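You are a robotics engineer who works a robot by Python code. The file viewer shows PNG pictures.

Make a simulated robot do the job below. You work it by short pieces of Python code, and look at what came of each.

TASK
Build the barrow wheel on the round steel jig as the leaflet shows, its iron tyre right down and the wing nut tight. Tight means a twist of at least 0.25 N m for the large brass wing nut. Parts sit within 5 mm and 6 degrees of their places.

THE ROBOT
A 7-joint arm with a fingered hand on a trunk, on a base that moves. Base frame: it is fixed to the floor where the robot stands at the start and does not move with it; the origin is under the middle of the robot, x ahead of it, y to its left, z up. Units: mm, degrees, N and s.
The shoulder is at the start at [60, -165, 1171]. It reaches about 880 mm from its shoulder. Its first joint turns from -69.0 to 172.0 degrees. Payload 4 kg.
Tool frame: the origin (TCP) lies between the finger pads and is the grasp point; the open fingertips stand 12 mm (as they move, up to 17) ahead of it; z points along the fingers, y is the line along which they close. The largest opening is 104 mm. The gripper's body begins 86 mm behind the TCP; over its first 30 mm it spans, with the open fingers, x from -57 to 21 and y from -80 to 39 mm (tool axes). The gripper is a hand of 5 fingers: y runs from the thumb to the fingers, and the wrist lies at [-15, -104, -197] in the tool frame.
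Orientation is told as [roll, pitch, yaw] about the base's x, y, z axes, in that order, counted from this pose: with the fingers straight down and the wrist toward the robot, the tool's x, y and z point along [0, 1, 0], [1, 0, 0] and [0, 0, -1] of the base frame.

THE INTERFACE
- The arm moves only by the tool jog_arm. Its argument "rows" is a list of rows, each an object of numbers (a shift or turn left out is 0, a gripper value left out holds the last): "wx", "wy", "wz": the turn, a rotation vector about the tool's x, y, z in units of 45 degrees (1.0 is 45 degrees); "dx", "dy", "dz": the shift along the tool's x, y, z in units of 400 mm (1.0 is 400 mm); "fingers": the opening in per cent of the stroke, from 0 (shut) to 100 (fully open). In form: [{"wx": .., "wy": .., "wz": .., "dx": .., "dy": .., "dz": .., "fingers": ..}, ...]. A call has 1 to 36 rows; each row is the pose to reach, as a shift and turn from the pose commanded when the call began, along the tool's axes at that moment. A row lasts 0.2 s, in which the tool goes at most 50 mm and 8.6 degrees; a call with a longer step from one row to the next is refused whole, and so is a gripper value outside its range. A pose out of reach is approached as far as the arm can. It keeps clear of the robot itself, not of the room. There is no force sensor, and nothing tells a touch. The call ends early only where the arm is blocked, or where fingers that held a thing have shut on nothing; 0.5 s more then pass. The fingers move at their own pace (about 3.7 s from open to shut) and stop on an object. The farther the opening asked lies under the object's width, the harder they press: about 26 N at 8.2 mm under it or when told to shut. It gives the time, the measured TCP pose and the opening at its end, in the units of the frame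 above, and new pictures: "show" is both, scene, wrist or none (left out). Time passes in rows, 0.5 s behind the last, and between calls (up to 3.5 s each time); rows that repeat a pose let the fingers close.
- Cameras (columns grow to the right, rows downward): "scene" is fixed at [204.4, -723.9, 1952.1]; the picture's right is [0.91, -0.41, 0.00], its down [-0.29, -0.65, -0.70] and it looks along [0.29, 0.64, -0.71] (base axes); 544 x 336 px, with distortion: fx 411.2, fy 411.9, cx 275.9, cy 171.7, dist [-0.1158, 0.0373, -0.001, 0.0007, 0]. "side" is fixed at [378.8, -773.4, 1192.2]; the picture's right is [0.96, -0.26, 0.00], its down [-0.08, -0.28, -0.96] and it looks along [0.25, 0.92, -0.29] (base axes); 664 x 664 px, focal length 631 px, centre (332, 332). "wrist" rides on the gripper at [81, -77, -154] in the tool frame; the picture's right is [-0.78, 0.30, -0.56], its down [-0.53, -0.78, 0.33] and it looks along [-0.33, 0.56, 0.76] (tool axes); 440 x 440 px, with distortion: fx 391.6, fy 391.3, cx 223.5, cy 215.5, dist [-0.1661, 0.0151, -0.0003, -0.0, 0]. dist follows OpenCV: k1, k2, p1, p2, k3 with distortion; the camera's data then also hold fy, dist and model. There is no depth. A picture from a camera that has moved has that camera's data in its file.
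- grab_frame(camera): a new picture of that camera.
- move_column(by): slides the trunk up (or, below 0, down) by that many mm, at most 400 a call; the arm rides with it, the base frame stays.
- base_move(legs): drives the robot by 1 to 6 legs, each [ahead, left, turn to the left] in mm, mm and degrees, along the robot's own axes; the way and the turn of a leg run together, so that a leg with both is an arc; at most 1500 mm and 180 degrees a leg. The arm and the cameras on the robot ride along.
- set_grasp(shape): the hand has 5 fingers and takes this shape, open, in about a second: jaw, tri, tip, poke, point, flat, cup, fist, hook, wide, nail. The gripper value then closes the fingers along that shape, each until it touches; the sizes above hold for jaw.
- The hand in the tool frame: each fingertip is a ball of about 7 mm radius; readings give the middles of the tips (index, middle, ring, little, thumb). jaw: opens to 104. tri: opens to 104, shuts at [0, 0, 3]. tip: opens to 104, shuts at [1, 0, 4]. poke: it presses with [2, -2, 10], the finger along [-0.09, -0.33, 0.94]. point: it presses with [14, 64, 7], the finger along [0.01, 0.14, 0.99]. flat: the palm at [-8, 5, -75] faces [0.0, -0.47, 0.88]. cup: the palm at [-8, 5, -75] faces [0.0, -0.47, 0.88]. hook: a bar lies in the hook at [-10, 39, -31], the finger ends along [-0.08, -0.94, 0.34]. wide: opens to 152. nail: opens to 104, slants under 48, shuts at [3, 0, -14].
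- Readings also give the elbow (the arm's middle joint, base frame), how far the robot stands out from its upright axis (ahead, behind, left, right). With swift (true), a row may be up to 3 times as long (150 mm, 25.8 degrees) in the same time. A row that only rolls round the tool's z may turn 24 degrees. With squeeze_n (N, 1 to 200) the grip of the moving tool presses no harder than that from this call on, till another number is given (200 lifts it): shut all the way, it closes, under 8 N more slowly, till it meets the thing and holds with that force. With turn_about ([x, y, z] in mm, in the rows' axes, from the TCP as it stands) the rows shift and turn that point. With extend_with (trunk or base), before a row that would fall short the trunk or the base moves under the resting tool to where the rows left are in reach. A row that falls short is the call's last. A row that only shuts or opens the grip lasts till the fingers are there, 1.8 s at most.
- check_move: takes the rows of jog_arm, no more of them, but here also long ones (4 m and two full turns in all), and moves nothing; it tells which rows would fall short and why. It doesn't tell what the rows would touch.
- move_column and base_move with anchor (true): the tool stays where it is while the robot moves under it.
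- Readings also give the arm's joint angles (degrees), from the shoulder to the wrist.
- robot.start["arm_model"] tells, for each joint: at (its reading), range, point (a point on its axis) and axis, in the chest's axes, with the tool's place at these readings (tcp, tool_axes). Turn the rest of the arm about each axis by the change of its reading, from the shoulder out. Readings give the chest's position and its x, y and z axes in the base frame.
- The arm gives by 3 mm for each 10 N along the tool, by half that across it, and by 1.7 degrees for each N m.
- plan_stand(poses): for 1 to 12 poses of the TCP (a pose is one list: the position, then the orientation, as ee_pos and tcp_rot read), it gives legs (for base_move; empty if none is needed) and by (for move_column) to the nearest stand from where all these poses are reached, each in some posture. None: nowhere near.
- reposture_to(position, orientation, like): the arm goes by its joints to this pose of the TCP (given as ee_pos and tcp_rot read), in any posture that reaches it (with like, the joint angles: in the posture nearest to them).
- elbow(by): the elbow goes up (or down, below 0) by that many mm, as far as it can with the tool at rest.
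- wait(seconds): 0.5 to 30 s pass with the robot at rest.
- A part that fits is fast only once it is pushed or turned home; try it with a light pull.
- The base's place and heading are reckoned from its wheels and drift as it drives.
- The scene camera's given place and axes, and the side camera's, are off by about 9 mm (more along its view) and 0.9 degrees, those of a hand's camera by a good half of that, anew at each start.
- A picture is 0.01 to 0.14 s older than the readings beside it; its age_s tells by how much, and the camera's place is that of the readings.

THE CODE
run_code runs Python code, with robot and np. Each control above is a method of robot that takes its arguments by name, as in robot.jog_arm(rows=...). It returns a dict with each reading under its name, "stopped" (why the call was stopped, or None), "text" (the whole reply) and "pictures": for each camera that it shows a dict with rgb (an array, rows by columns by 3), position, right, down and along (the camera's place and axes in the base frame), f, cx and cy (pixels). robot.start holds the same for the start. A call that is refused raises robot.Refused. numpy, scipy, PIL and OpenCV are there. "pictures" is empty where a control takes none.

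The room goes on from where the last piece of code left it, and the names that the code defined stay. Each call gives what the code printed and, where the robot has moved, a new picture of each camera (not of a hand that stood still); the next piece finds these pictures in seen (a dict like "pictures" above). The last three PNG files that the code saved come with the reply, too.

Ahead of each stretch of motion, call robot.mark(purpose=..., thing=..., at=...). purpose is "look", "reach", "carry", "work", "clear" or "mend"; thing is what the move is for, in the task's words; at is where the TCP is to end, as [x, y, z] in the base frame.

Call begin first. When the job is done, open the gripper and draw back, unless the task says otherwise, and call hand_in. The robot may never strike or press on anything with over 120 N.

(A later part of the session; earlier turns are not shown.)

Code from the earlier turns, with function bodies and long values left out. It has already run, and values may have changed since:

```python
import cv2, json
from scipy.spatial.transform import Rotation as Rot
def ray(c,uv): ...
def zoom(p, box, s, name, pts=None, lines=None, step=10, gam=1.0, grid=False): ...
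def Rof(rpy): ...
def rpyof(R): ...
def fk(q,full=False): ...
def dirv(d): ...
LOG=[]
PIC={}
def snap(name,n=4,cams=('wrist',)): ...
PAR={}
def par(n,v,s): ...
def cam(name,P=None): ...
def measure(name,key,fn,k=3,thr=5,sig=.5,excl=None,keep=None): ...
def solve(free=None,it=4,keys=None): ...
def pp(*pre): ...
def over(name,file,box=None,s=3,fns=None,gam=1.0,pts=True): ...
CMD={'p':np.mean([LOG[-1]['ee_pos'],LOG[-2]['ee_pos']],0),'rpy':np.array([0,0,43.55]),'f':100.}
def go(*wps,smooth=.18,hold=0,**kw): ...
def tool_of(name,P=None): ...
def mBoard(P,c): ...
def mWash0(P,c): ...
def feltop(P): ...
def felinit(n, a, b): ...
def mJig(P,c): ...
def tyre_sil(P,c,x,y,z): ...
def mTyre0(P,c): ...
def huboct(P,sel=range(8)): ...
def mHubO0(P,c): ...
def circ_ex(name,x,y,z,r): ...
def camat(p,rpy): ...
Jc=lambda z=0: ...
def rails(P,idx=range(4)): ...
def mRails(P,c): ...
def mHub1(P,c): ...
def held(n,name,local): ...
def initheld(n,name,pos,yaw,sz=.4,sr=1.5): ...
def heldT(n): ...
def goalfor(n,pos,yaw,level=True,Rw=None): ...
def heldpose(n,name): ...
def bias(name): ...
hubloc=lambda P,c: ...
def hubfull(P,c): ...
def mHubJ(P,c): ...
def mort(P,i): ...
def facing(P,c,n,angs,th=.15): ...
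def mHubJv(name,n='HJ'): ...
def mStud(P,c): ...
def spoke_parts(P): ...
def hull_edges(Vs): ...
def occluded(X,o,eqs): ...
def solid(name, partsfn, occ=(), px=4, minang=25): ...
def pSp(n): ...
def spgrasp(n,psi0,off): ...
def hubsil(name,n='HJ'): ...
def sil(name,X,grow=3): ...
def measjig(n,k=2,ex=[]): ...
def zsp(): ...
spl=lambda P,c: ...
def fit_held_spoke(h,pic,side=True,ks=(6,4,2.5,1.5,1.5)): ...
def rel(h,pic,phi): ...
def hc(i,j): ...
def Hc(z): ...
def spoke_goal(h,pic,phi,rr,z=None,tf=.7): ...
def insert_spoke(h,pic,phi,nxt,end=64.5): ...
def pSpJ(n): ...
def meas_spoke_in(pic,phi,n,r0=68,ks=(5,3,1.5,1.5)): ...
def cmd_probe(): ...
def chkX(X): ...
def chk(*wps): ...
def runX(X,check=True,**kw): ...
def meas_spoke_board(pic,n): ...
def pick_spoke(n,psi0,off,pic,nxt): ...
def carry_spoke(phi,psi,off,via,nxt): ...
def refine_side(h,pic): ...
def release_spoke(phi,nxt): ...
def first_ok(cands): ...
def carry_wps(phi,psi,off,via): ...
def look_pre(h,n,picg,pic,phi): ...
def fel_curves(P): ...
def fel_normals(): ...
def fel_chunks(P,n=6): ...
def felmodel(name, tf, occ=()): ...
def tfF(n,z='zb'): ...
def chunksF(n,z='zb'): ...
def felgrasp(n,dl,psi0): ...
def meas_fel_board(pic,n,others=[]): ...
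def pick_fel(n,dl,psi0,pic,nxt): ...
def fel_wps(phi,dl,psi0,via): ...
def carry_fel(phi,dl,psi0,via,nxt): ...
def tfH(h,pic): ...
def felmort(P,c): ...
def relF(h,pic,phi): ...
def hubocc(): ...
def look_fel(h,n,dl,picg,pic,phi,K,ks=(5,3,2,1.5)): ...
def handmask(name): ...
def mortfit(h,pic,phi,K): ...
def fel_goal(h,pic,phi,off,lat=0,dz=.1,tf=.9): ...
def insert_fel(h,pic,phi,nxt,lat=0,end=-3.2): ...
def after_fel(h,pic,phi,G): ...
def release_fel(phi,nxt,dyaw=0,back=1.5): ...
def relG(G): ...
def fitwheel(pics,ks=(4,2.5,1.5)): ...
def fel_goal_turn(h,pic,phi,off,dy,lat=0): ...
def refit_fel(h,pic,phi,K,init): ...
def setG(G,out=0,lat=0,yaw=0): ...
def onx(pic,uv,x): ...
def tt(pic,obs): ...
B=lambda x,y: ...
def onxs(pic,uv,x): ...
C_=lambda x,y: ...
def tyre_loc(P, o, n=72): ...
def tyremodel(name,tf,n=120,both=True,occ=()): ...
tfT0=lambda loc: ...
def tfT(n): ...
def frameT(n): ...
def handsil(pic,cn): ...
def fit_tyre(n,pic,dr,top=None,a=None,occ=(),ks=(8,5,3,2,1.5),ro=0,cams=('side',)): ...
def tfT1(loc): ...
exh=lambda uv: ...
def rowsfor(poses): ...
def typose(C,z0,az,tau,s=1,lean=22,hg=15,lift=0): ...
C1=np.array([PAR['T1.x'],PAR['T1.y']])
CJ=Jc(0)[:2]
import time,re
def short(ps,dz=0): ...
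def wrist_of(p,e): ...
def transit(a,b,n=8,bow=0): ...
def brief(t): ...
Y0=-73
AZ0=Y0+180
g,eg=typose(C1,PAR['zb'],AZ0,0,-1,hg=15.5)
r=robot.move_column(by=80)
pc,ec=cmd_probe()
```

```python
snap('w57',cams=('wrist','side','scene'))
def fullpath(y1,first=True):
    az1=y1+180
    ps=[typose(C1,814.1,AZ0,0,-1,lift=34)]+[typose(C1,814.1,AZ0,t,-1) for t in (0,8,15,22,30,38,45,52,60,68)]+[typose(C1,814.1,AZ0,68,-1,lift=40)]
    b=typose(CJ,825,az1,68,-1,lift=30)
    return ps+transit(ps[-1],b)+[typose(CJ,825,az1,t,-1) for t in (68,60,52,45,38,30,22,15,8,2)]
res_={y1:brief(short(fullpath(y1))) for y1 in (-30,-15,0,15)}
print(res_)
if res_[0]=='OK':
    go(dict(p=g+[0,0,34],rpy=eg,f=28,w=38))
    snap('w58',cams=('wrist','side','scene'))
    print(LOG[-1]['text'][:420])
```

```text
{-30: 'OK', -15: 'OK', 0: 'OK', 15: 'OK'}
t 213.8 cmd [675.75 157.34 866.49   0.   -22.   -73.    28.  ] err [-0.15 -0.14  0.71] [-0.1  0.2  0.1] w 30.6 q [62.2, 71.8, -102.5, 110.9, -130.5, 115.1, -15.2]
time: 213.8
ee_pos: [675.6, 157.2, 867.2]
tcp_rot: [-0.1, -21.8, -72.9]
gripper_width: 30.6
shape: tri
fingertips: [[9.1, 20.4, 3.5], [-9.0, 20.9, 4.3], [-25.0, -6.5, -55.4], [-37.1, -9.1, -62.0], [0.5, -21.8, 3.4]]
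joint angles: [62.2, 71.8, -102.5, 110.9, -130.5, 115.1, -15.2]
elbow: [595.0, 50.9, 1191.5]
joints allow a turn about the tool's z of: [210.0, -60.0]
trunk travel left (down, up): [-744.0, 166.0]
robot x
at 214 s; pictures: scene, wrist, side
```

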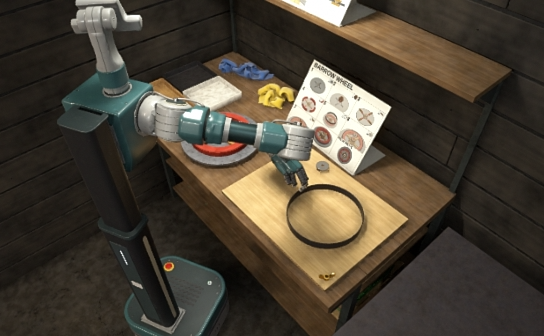

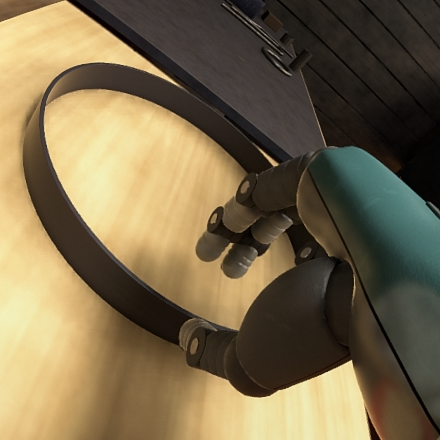

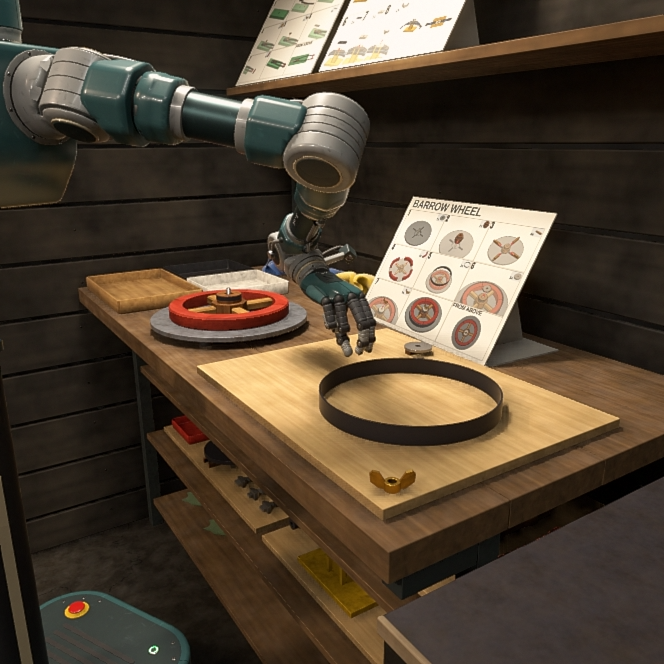

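```python
for pic in ('w57','w58'):
    for k in (3,2,1.5):
        measure(pic,'board',mBoard,k=k); measure(pic,'T1',tyremodel(pic,tfT1,both=False),k=k,thr=8); solve([pic+':'])
solve(['w56:','w57:','w58:','T1.']); pp('T1.')
print(bias('w58'))
over('w58','a.png',None,2,fns=[tyremodel('w58',tfT1),mBoard])
```

```text
T1.x=716.03(0.15)  T1.y=28.86(0.12)
(array([-0.56,  0.94, -0.97]), array([-0.06,  0.28,  0.29]))
at 214 s; pictures: a.png
```

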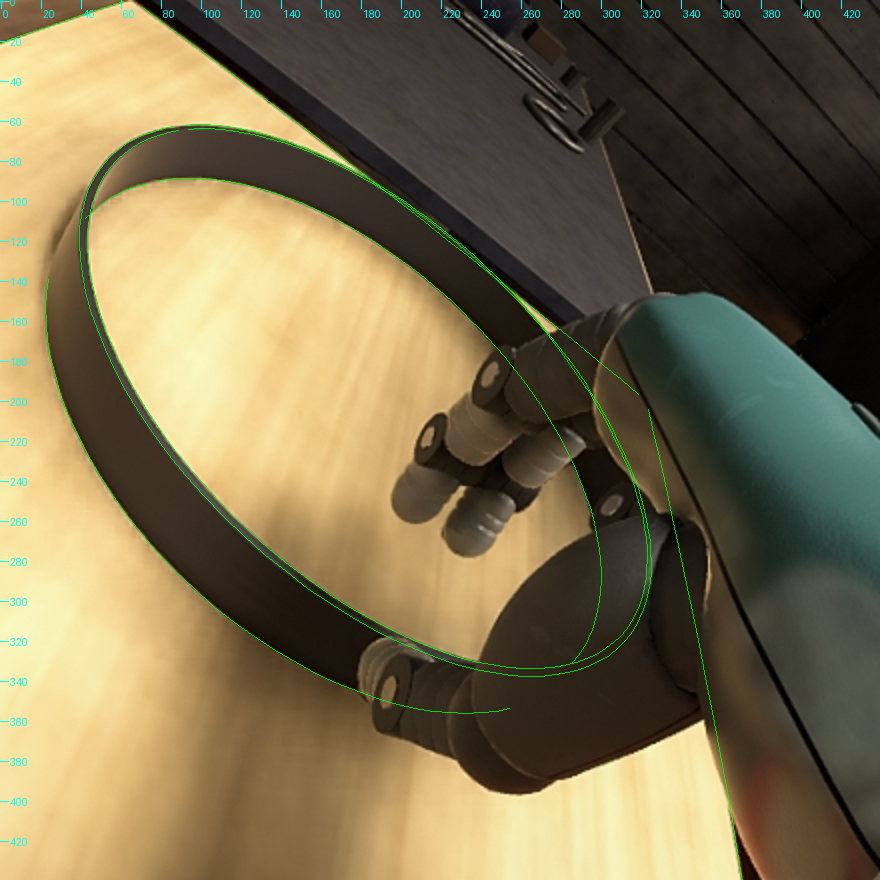

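```python
C1=np.array([PAR['T1.x'],PAR['T1.y']]); BI=np.array([-0.5,0.8,-0.3])
g,eg=typose(C1,PAR['zb'],AZ0,0,-1,hg=15.5)
go(dict(p=g-BI,f=15,v=60),dict(f=0),hold=2)
snap('w59',cams=('wrist','side','scene'))
st_=LOG[-1]; print(st_['fingertips'])
pt,Rt_=tool_of('w59')[:2] if isinstance(tool_of('w59'),tuple) else (None,None)
print([np.round(np.array(st_['ee_pos'])+Rof(st_['tcp_rot'])@np.array(t_),1) for t_ in np.array(st_['fingertips'])[[0,1,4]]])
over('w59','a.png',(120,150,360,390),4,fns=[tyremodel('w59',tfT1)])
```

```text
t 216.8 cmd [677.14 156.91 832.79   0.   -22.   -73.     0.  ] err [0.76 0.09 1.01] [-0.1  0.2  0.1] w 4.3 q [61.7, 68.6, -106.4, 106.4, -130.5, 110.8, -13.2]
[[11.4, 8.5, 3.5], [-5.0, 8.8, 2.3], [-24.6, -4.4, -65.9], [-36.3, -6.3, -70.6], [2.9, -4.8, 0.7]]
[array([691.5, 151.6, 833.7]), array([675.8, 146.9, 834.9]), array([679.4, 161.9, 831.4])]
at 217 s; pictures: scene, wrist, side, a.png
```

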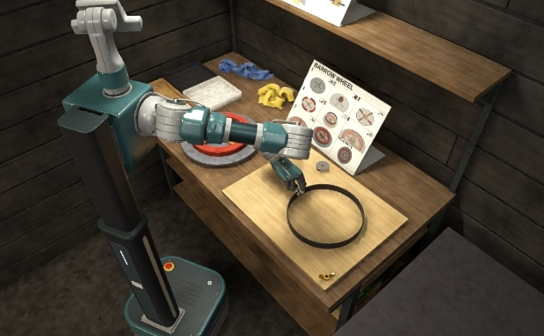

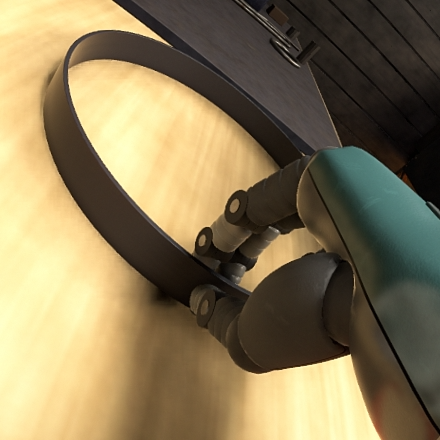

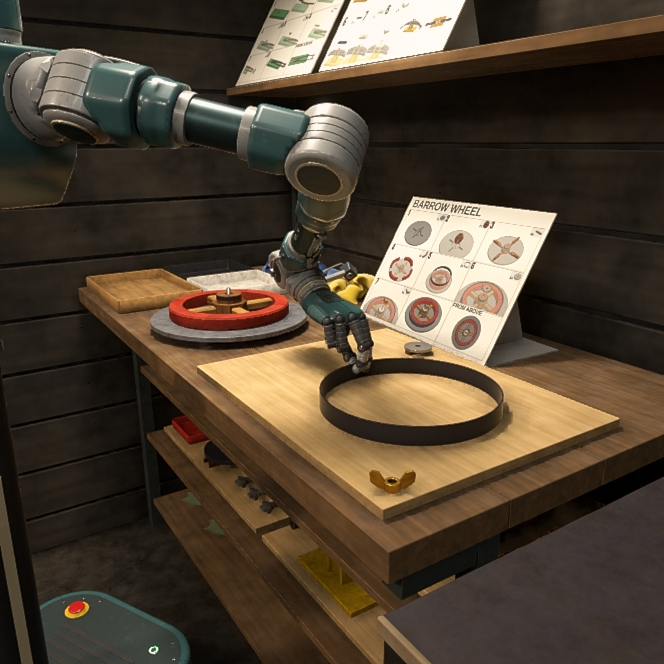

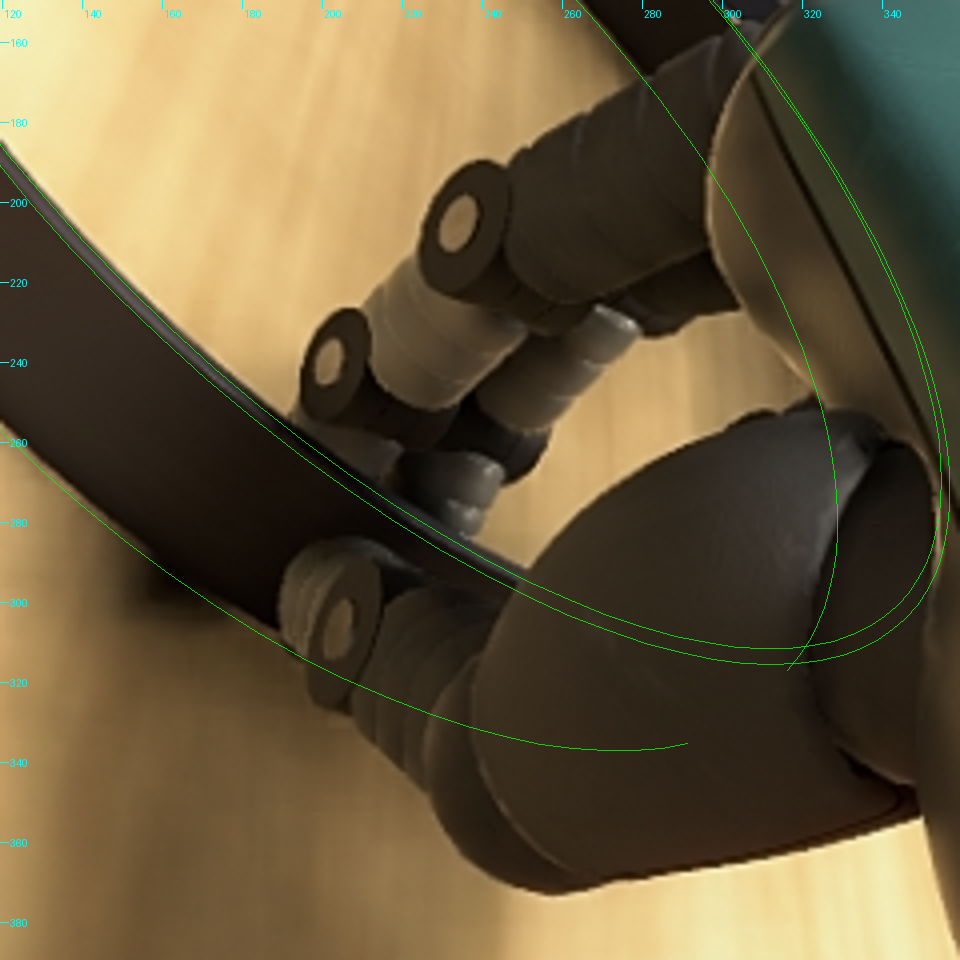

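```python
def about(p,e,H,axis,ang):
    Rr=Rot.from_rotvec(np.radians(ang)*np.array(axis)).as_matrix()
    e2=np.array(rpyof(Rr@Rof(e))); e2[2]+=360*round((e[2]-e2[2])/360)
    return H+Rr@(np.array(p)-H),e2
H0=np.r_[C1,PAR['zb']]-133.8*dirv(AZ0)-BI
ax0=np.cross(dirv(AZ0),[0,0,1.])
TAU=72
arcp=[about(CMD['p'],CMD['rpy'],H0,ax0,t) for t in np.arange(6,TAU+1,6)]
print(arcp[-1])
top=(arcp[-1][0]+[0,0,40],arcp[-1][1])
b=typose(CJ,825,180,TAU,-1,lift=30)
print(brief(short(arcp+[top]+transit(top,b)+[typose(CJ,825,180,t,-1) for t in (72,60,52,45,38,30,22,15,8,2)])))
robot.mark(purpose='carry',thing='iron tyre',at=list(map(float,typose(CJ,825,180,4,-1)[0])))
go(*[dict(p=p_,rpy=e_,v=130,w=28) for p_,e_ in arcp],dict(p=top[0],v=60),smooth=.25)
snap('w60',cams=('wrist','side','scene'))
print(LOG[-1]['fingertips'])
```

```text
(array([ 736.5 ,  -37.24, 1075.49]), array([  0.,  50., -73.]))
OK
t 222.3 cmd [ 736.5   -37.24 1115.49    0.     50.    -73.      0.  ] err [-0.6  -0.06 -0.09] [0.2 0.1 0. ] w 3.8 q [80.7, 115.1, -73.3, 73.2, -75.9, 101.8, -102.2]
[[11.7, 7.4, 3.0], [-5.9, 10.0, 3.8], [-24.4, -5.5, -64.8], [-36.6, -6.0, -70.3], [3.4, -4.4, 0.6]]
at 222 s; pictures: scene, wrist, side
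```

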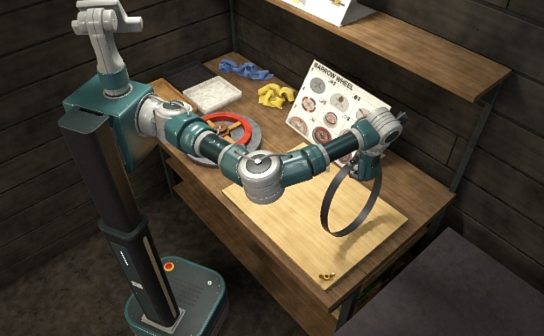

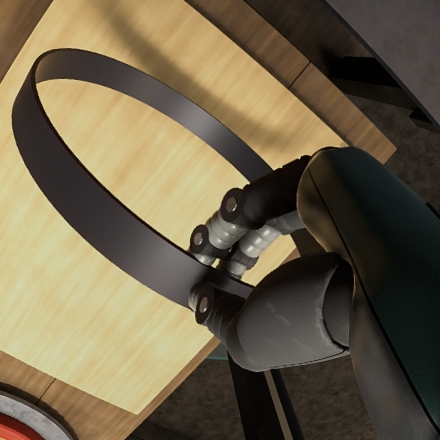

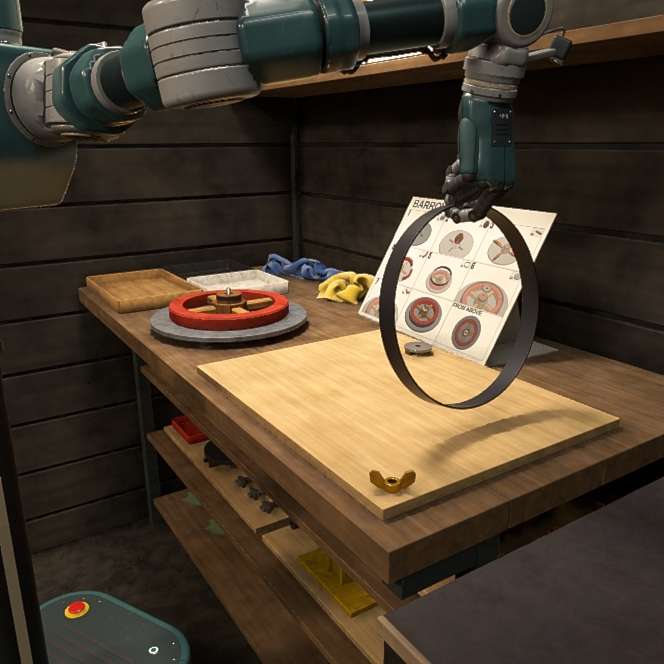

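```python
def frameU(n,P=None):
    P=PAR if P is None else P
    R=Rot.from_euler('ZYX',[P[n+'.a'],-P[n+'.t'],0],degrees=True).as_matrix()
    return np.array([P[n+'.x'],P[n+'.y'],P[n+'.z']]),R
def tfU(n):
    def tf(loc):
        def fn(P,c):
            o,R=frameU(n,P); return [np.asarray(X)@R.T+o for X in loc(P,c)]
        return fn
    return tf
def setU(n,o,R,s=5):
    zz=R[:,2]; t=np.degrees(np.arccos(zz[2])); a=np.degrees(np.arctan2(-zz[1],-zz[0]))%360
    for k_,v_,s_ in zip('x y z a t'.split(),(*o,a,t),(s*4,s*4,s*4,40,10)): par(n+'.'+k_,v_,s_); PAR[n+'.'+k_]=v_
def ringfrom(p,e,rel,hg=18.):
    Rt=Rof(e); mid=np.array(p)+Rt@np.array([3,2,2.]); c_,s_=np.cos(np.radians(rel)),np.sin(np.radians(rel))
    xr=Rt@np.array([0,-c_,-s_]); zr=Rt@np.array([0,s_,-c_]); R=np.c_[xr,np.cross(zr,xr),zr]
    return mid-R@np.array([132.5,0,hg]),R
def fitU(n,pic,ks=(8,5,3,2,1.5),cams=('side',),occ=(),ex=None):
    for k in ks:
        measure(pic,n,tyremodel(pic,tfU(n),both=False,occ=occ),k=k,thr=8,excl=ex)
        for cn in cams: measure(pic+'_'+cn,n,tyremodel(pic+'_'+cn,tfU(n),both=False,n=72,occ=occ),k=max(1.5,k*.5),sig=1,excl=[handsil(pic,cn)],thr=10)
        solve([n+'.'])
    repU(n,pic)
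def repU(n,pic):
    pp(n+'.'); o,R=frameU(n); pt,Rt=tool_of(pic)
    for t_ in np.array(PIC[pic]['state']['fingertips'])[[0,1,4]]:
        l=R.T@(pt+Rt@t_-o); print('tip r %.1f h %.1f y %.1f'%(np.hypot(l[0],l[1]),l[2],l[1]))
    print('hinge',o+R@np.array([-133.8,0,0]),'held bottom',o+R@np.array([132.5,0,0]),'centre in tool',Rt.T@(o-pt),'axis in tool',Rt.T@R[:,2])
for k in (4,3,2): measure('w60','board',mBoard,k=k); solve(['w60:'])
print(bias('w60'))
setU('u60',*ringfrom(CMD['p'],CMD['rpy'],29))
over('w60','a.png',None,2,fns=[tyremodel('w60',tfU('u60')),mBoard])
fitU('u60','w60')
over('w60','b.png',None,2,fns=[tyremodel('w60',tfU('u60')),mBoard])
over('w60_side','c.png',(340,180,580,420),4,fns=[tyremodel('w60_side',tfU('u60'))])
```

```text
(array([0.58, 1.16, 1.41]), array([ 0.01,  0.14, -0.16]))
u60.x=752.97(0.07)  u60.y=-36.30(0.09)  u60.z=978.54(0.23)  u60.a=108.26(0.04)  u60.t=80.41(0.03)
tip r 129.4 h 19.4 y 3.4
tip r 128.5 h 19.6 y 21.0
tip r 141.2 h 15.3 y 11.5
hinge [759.95 -57.46 846.61] held bottom [ 746.05  -15.33 1109.19] centre in tool [ 15.13 109.3   84.99] axis in tool [ 0.02  0.5  -0.86]
at 222 s; pictures: a.png, b.png, c.png
```

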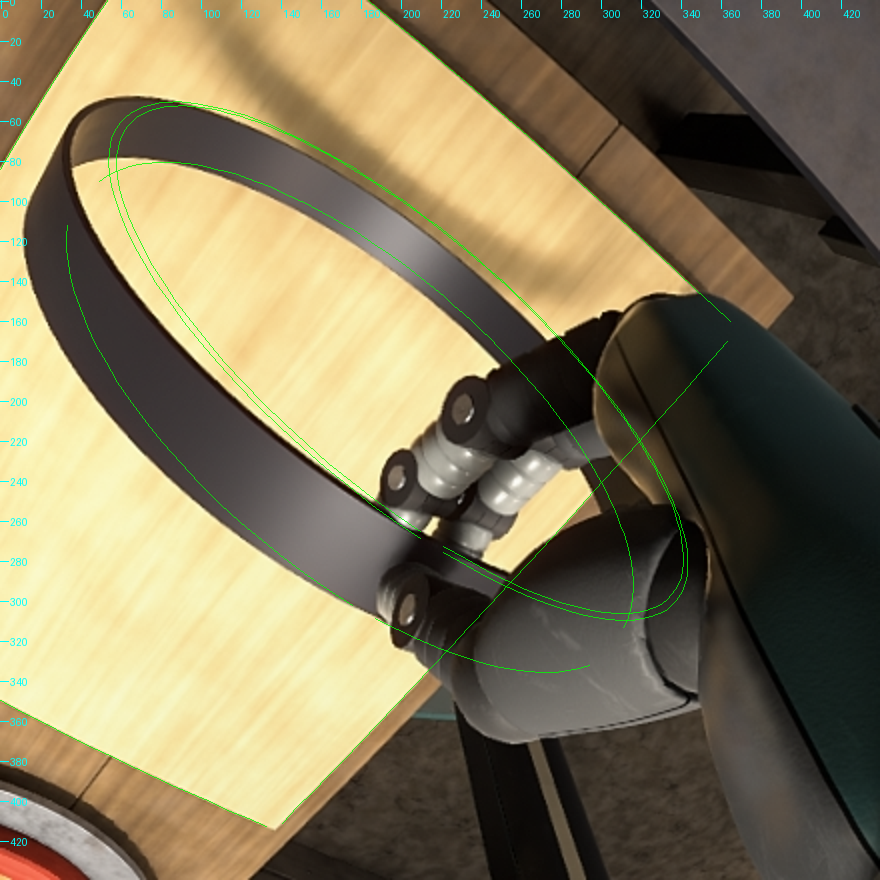

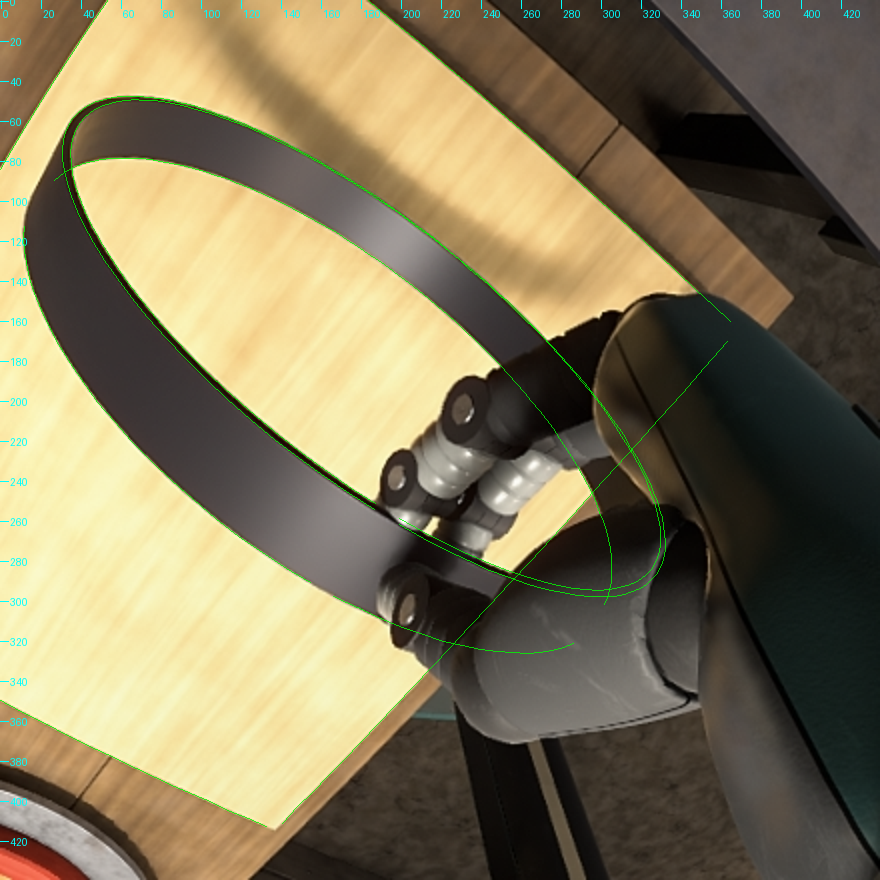

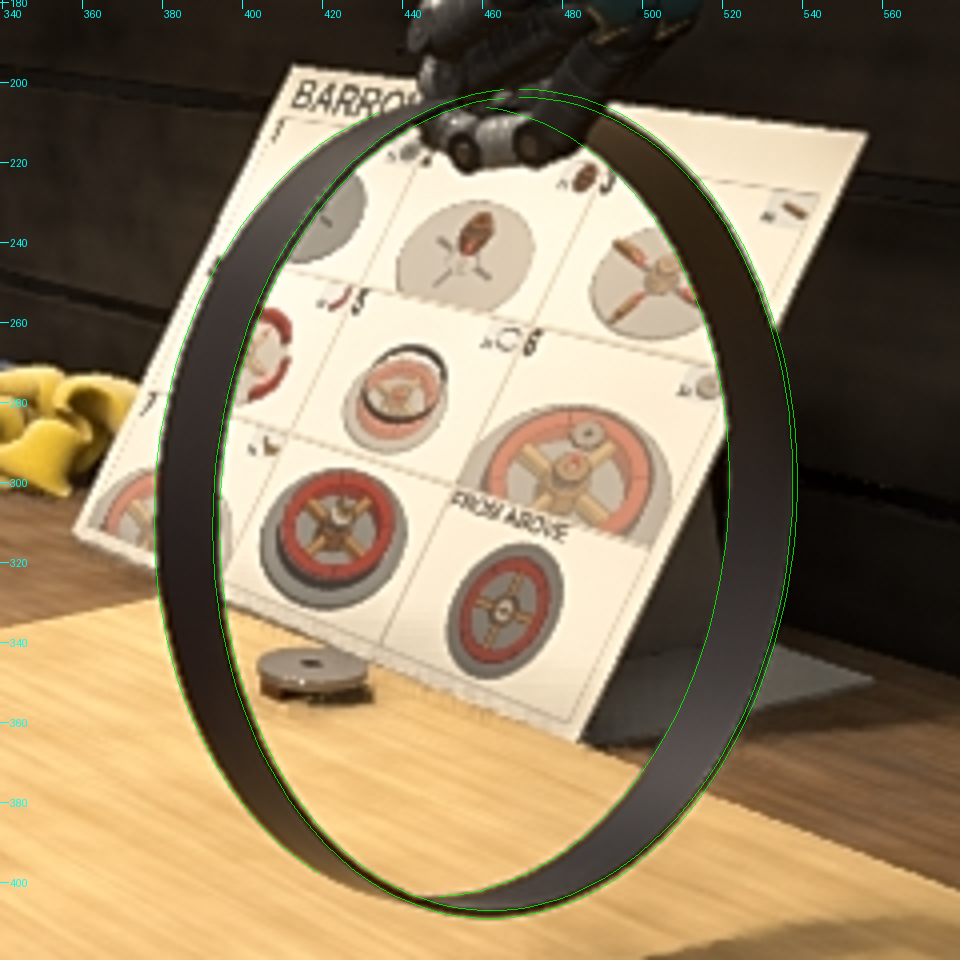

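```python
Y1=14
o,R=frameU('u60'); Hn=o+R@np.array([-133.8,0,0])
dyaw=(Y1+180)-PAR['u60.a']
Hg=Jc(862)+144*dirv(Y1)
Rd=Rot.from_euler('z',dyaw,degrees=True).as_matrix()
b=(Hg+Rd@(CMD['p']-Hn+BI)-BI, CMD['rpy']+[0,0,dyaw])
tr=transit((CMD['p'],CMD['rpy']),b,n=10)
for p_,e_ in tr: print(np.round(p_),np.round(e_), 'u',round(p_[:2]@dirv(17.2)[:2]))
ok=brief(short(tr+[typose(CJ,825,Y1+180,t,-1) for t in (72,60,52,45,38,30,22,15,8,2)])); print(ok)
if ok=='OK':
    go(*[dict(p=p_,rpy=e_,v=150,w=24) for p_,e_ in tr],smooth=.45,hold=2)
    snap('w61',cams=('wrist','side','scene'))
    print(LOG[-1]['fingertips'])
```

```text
[ 767.   23. 1117.] [  0.  50. -64.] u 739
[ 789.   88. 1119.] [  0.  50. -56.] u 779
[ 802.  155. 1120.] [  0.  50. -47.] u 812
[ 806.  223. 1122.] [  0.  50. -39.] u 836
[ 801.  291. 1123.] [  0.  50. -30.] u 851
[ 787.  358. 1125.] [  0.  50. -22.] u 857
[ 763.  423. 1126.] [  0.  50. -13.] u 854
[ 731.  485. 1128.] [ 0. 50. -4.] u 842
[ 692.  542. 1129.] [ 0. 50.  4.] u 821
[ 644.  593. 1131.] [ 0. 50. 13.] u 791
OK
STOPPED time: 226.8
ee_pos: [774.3, 380.6, 1124.6]
tcp_rot: [0.3, 50.2, -18.9]
gripper_width: 6.4
shape: tri
fingertips: [[6.2, 8.5, 3.0], [-10.9, 8.8, 2.3], [-24.4, -5.5, -64.8], [-36.6, -6.0, -70.3], [-0.9, -3.8, -0.2]]
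joint angles: [85.6, 60.1, -66.8, 66.8, -87.0, 111.3, -108.6]
elbow: [626.9, 123.0, 1242.7]
joints allow a turn about the tool's z of: [40.0, -70.0]
trunk travel left (down, up): [-745.0, 165.0]
robot x, y, heading: [135.6, 281.8, 43.4]
stands out: [600.0, 240.0, 240.0, 524.0]
chest position: [142.7, 281.5, 1249.3]
chest axes: [[0.7262, 0.6874, -0.0009], [-0.6874, 0.7262, 0.0025], [0.0024, -0.0012, 1.0]]
stopped in row 21: the arm was blocked; the commanded pose is now the measured one
Traceback (most recent call last):
  File "code93", line 11, in <module>
    go(*[dict(p=p_,rpy=e_,v=150,w=24) for p_,e_ in tr],smooth=.45,hold=2)
    ~~^^^^^^^^^^^^^^^^^^^^^^^^^^^^^^^^^^^^^^^^^^^^^^^^^^^^^^^^^^^^^^^^^^^
  File "code15", line 41, in go
    def go(*wps,smooth=.18,hold=0,**kw): return runX(mkrows(wps,smooth,hold),**kw)
                                                ~~~~^^^^^^^^^^^^^^^^^^^^^^^^^^^^^^
  File "code34", line 13, in runX
    print('STOPPED',r['text']); pc,ec=cmd_probe(); ec[2]+=360*round((Y[len(Y)//2][5]-ec[2])/360); CMD.update(p=pc,rpy=ec,f=Y[-1][6]); r['cmd']=np.r_[pc,ec,CMD['f']]; raise RuntimeError('stopped')
                                                                                                                                                                      ^^^^^^^^^^^^^^^^^^^^^^^^^^^^^
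RuntimeError: stopped
at 227 s; pictures: scene, wrist, side
```

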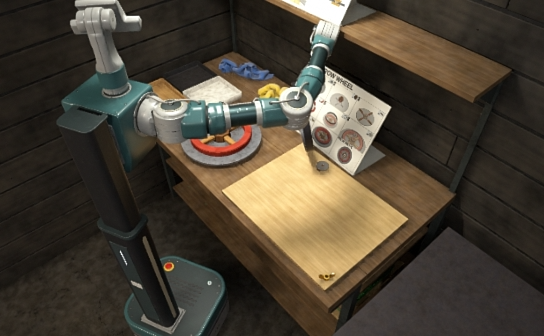

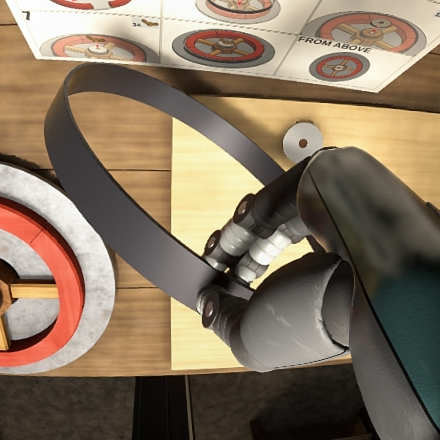

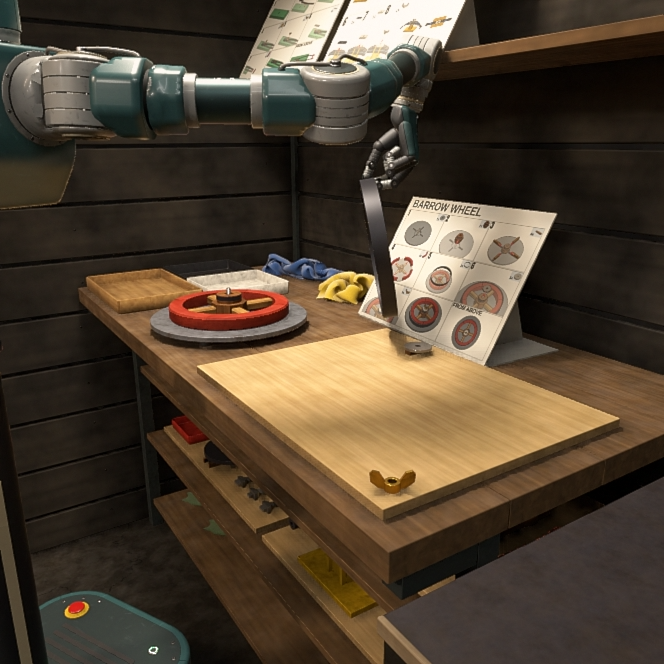

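```python
snap('w61',cams=('wrist','side','scene'))
print(CMD)
Wp=wrist_of(CMD['p'],CMD['rpy']); Cp=CMD['p']+Rof(CMD['rpy'])@np.array([81,-77,-154.])
uu=dirv(17.2)
print('wrist',Wp,Wp@uu,'cam',Cp,Cp@uu)
zoom(PIC['w61_side'],(220,0,520,200),3,'a.png',gam=.7)
zoom(PIC['w61_scene'],(240,0,420,110),5,'b.png',gam=.7)
zoom(PIC['w59_side'],(220,0,520,200),3,'c.png',gam=.7)
for nm,box in (('side',(230,0,480,40)),('scene',(265,0,355,22))):
    a_=PIC['w59_'+nm]['rgb'][box[1]:box[3],box[0]:box[2]].mean(2).astype(np.float32); b_=PIC['w61_'+nm]['rgb'][box[1]:box[3],box[0]:box[2]].mean(2).astype(np.float32)
    print(nm,cv2.phaseCorrelate(a_,b_))
```

```text
{'p': array([ 776.1 ,  377.23, 1123.64]), 'rpy': array([ -0.  ,  50.14, -19.23]), 'f': np.float64(0.0)}
wrist [ 851.    335.22 1329.74] 912.0724109301094 cam [ 867.8   431.04 1281.45] 956.4481851622605
side ((0.02122330161060404, 0.0011128202472079352), 0.9773805529594422)
scene ((-0.008451365158656188, -0.041599911066665385), 1.0200327475865683)
at 227 s; pictures: a.png, b.png, c.png
```

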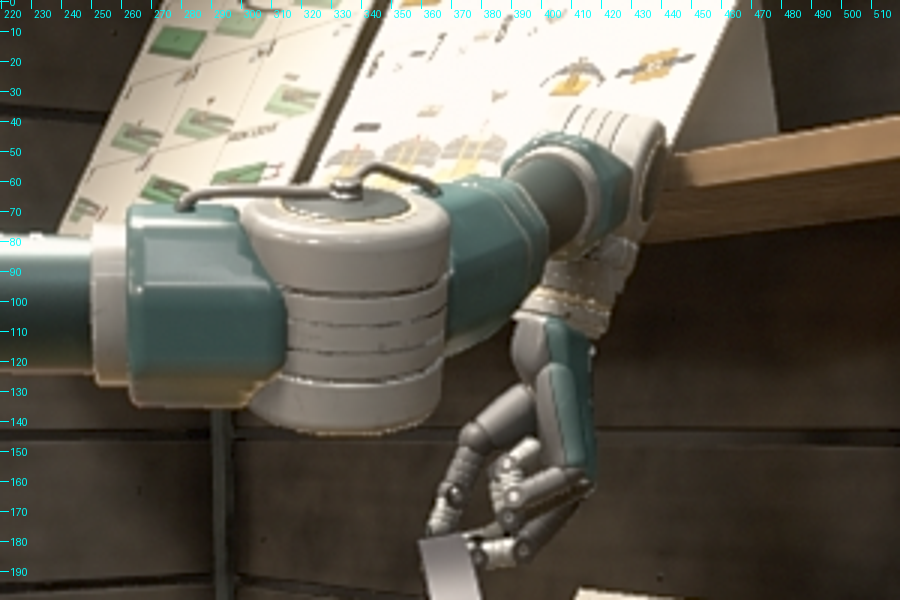

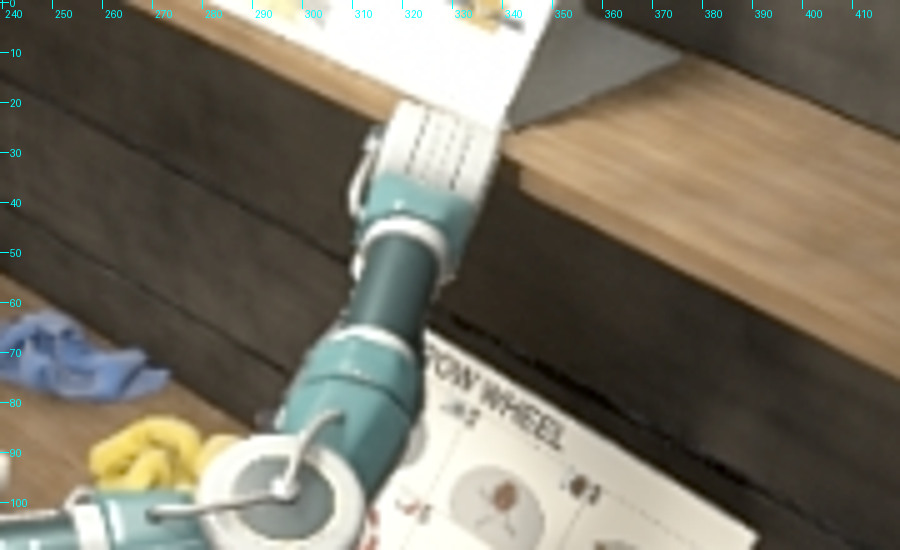

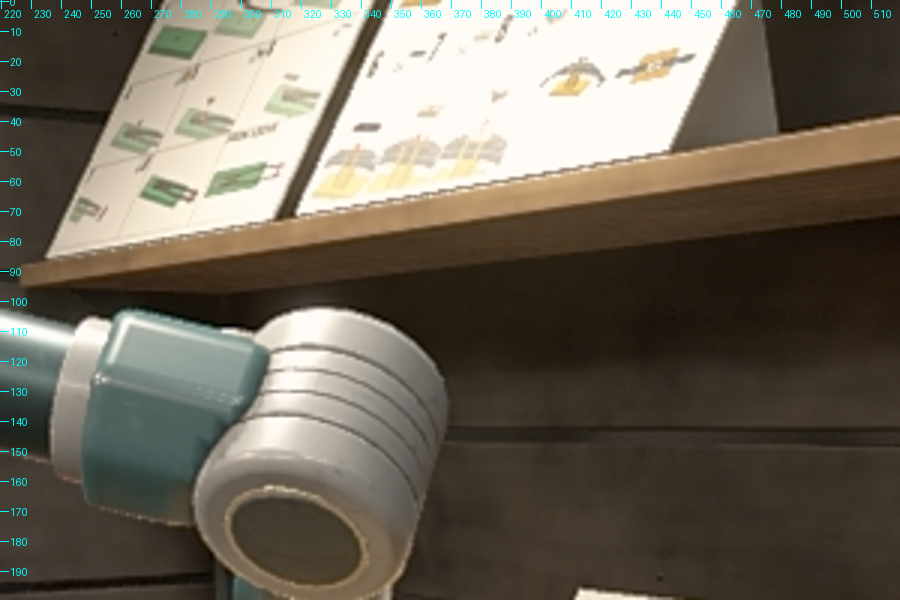

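```python
st_=LOG[-1]
def jpts(st_):
    pc_,Rc_,Pj,Aj=fk(np.array(st_['joint angles']),full=True); M=np.array(st_['chest axes']).T
    return Pj@M.T+np.array(st_['chest position']),Aj@M.T,M@pc_+np.array(st_['chest position'])
Pj,Aj,tc=jpts(st_); print(Pj,Pj@uu,Aj[5],tc)
print('j6 in tool',Rof(st_['tcp_rot']).T@(Pj[5]-tc))
# shelf front edge from side and scene
cs,cc=cam('w59_side'),cam('w59_scene')
def planept(c,uv):
    d=ray(c,uv); d=np.array(d[1] if isinstance(d,tuple) else d).ravel(); return np.array([c['position']@uu,c['position'][2]]),np.array([d@uu,d[2]])
for a_,b_ in (((520,38.5),(420,69)),((520,52),(420,76))):
    p1,d1=planept(cs,np.array(a_,float)); p2,d2=planept(cc,np.array(b_,float)); t_=np.linalg.solve(np.c_[d1,-d2],p2-p1); print('shelf edge u,z',p1+t_[0]*d1)
for k in (4,3,2): measure('w61','board',mBoard,k=k); solve(['w61:'])
print(bias('w61'))
setU('u61',*ringfrom(CMD['p'],CMD['rpy'],30))
fitU('u61','w61',ks=(10,8,5,3,2,1.5))
over('w61','b.png',None,2,fns=[tyremodel('w61',tfU('u61')),mBoard,mJig,mWash0])
over('w61_side','c.png',(280,130,500,350),4,fns=[tyremodel('w61_side',tfU('u61'))])
```

```text
[[ 247.68  256.13 1249.32]
 [ 295.8   205.29 1249.45]
 [ 393.41  175.89 1245.68]
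 [ 626.84  125.33 1243.4 ]
 [ 707.51  186.09 1269.83]
 [ 846.2   341.37 1332.89]
 [ 834.65  345.56 1279.32]] [312.34 343.28 427.83 635.87 730.9  909.3  899.5 ] [-0.77  0.6   0.21] [ 771.93  383.41 1126.12]
j6 in tool [ -14.68 -105.17 -196.88]
shelf edge u,z [ 947.96 1338.47]
shelf edge u,z [ 946.55 1318.94]
(array([-1.93,  4.09,  1.9 ]), array([0.31, 0.21, 0.54]))
u61.x=779.24(0.08)  u61.y=372.55(0.11)  u61.z=987.79(0.37)  u61.a=162.97(0.05)  u61.t=79.82(0.03)
tip r 128.7 h 18.8 y -13.0
tip r 128.2 h 19.0 y 4.1
tip r 140.4 h 15.3 y -6.1
hinge [801.84 365.63 856.1 ] held bottom [ 756.85  379.41 1118.21] centre in tool [ -7.12 110.92  82.  ] axis in tool [ 0.03  0.49 -0.87]
at 227 s; pictures: b.png, c.png
```

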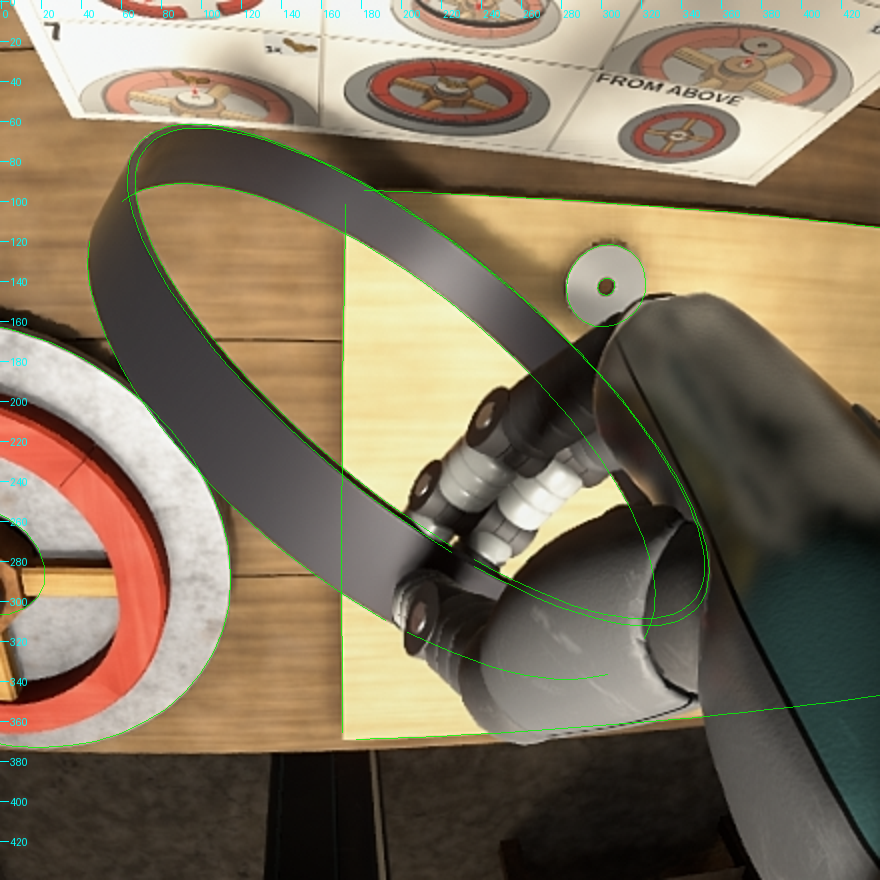

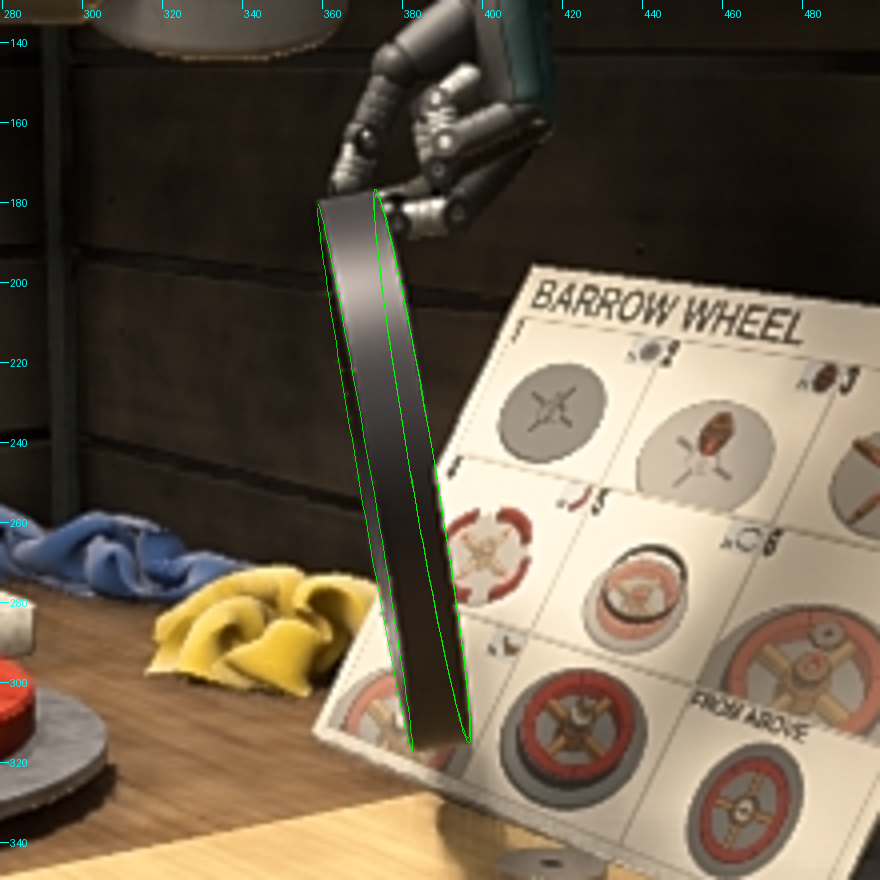

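```python
Y1=-8
o,R=frameU('u61'); Hn=o+R@np.array([-133.8,0,0]); pt,Rt_=tool_of('w61')
dyaw=(Y1+180)-PAR['u61.a']
Hg=Jc(856)+145*dirv(Y1)
Rd=Rot.from_euler('z',dyaw,degrees=True).as_matrix()
b=(Hg+Rd@(pt-Hn)-np.array([0,1,1.]), CMD['rpy']+[0,0,dyaw])
v1=CMD['p']-30*uu+12*dirv(107)
print(b,'wrist u',wrist_of(*b)@uu)
ok=brief(short([(v1,CMD['rpy']),b]+[typose(CJ,825,Y1+180,t,-1) for t in (72,60,52,45,38,30,22,15,8,2)])); print(ok)
if ok=='OK':
    robot.mark(purpose='carry',thing='iron tyre',at=list(map(float,typose(CJ,825,Y1+180,4,-1)[0])))
    go(dict(p=v1,v=60),dict(p=b[0],rpy=b[1],v=120),smooth=.4,hold=2)
    snap('w62',cams=('wrist','side','scene'))
    print(LOG[-1]['fingertips'])
```

```text
(array([ 640.54,  571.12, 1124.45]), array([ -0.  ,  50.14, -10.2 ])) wrist u 848.9523002460668
OK
t 232.4 cmd [ 640.54  571.12 1124.45   -0.     50.14  -10.2     0.  ] err [-0.04  0.18 -0.55] [-0.2  -0.04  0.2 ] w 5.5 q [89.6, 40.6, -74.9, 76.6, -80.6, 104.2, -87.7]
[[10.7, 8.1, 3.0], [-7.7, 9.4, 3.0], [-24.4, -5.5, -64.8], [-36.6, -6.0, -70.3], [-0.6, -4.5, 1.1]]
at 232 s; pictures: scene, wrist, side
```

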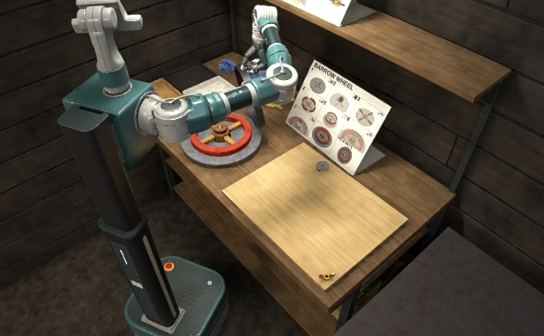

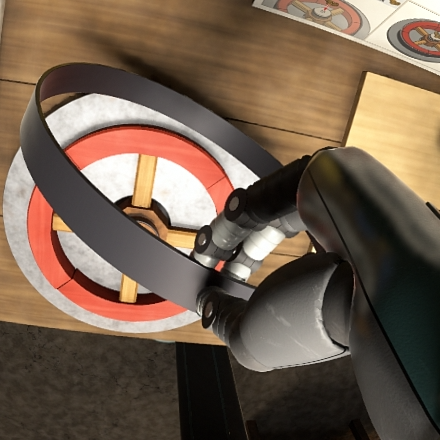

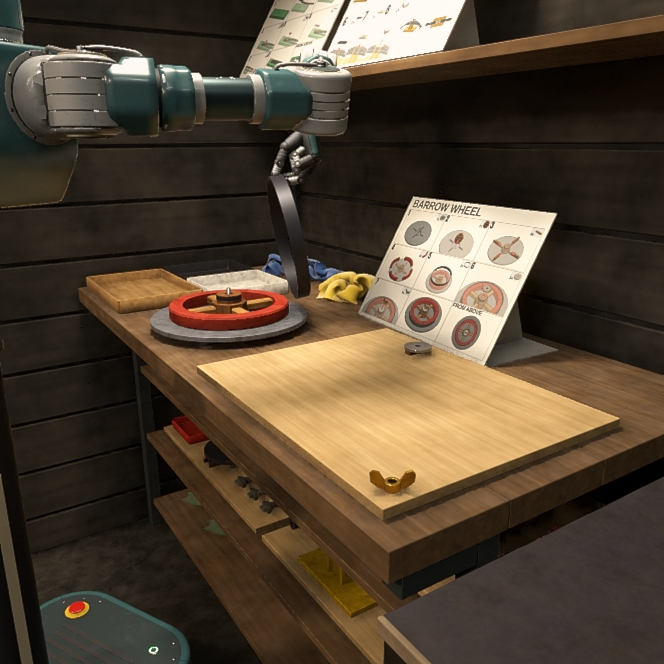

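```python
def mPlate(P,c): return mJig(P,c)[:1]
print([len(x) for x in mJig(PAR,cam('w62'))],[np.round(x[0]) for x in mJig(PAR,cam('w62'))])
for k in (4,3,2,1.5): measure('w62','board',mBoard,k=k); measure('w62','jig',mPlate,k=k); solve(['w62:'])
print(bias('w62'))
setU('u62',*ringfrom(CMD['p'],CMD['rpy'],30)); PAR['u62.y']+=8
fitU('u62','w62',ks=(10,8,5,3,2,1.5))
def relJ(n):
    o,R=frameU(n); a=PAR[n+'.a']; er,et=dirv(a),dirv(a+90); Hn=o+R@np.array([-133.8,0,0])-Jc(825)
    print('hinge along %.1f lateral %.1f z %.1f'%(Hn@er,Hn@et,Hn[2]))
relJ('u62')
over('w62','b.png',None,2,fns=[tyremodel('w62',tfU('u62')),mBoard,mJig])
over('w62_side','c.png',(130,150,350,370),4,fns=[tyremodel('w62_side',tfU('u62')),mJig])
```

```text
[48, 20] [array([696., 581., 825.]), array([569., 581., 825.])]
(array([-1.14, -0.04,  0.31]), array([-0.06, -0.01,  0.13]))
u62.x=646.95(0.09)  u62.y=575.51(0.10)  u62.z=986.76(0.32)  u62.a=176.03(0.04)  u62.t=79.58(0.03)
tip r 128.4 h 20.3 y -5.4
tip r 128.2 h 19.1 y 13.0
tip r 140.5 h 14.7 y 5.1
hinge [671.09 573.83 855.17] held bottom [ 623.04  577.17 1117.08] centre in tool [  5.75 110.17  83.36] axis in tool [ 0.1   0.49 -0.87]
hinge along -144.5 lateral -2.7 z 30.2
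at 232 s; pictures: b.png, c.png
```

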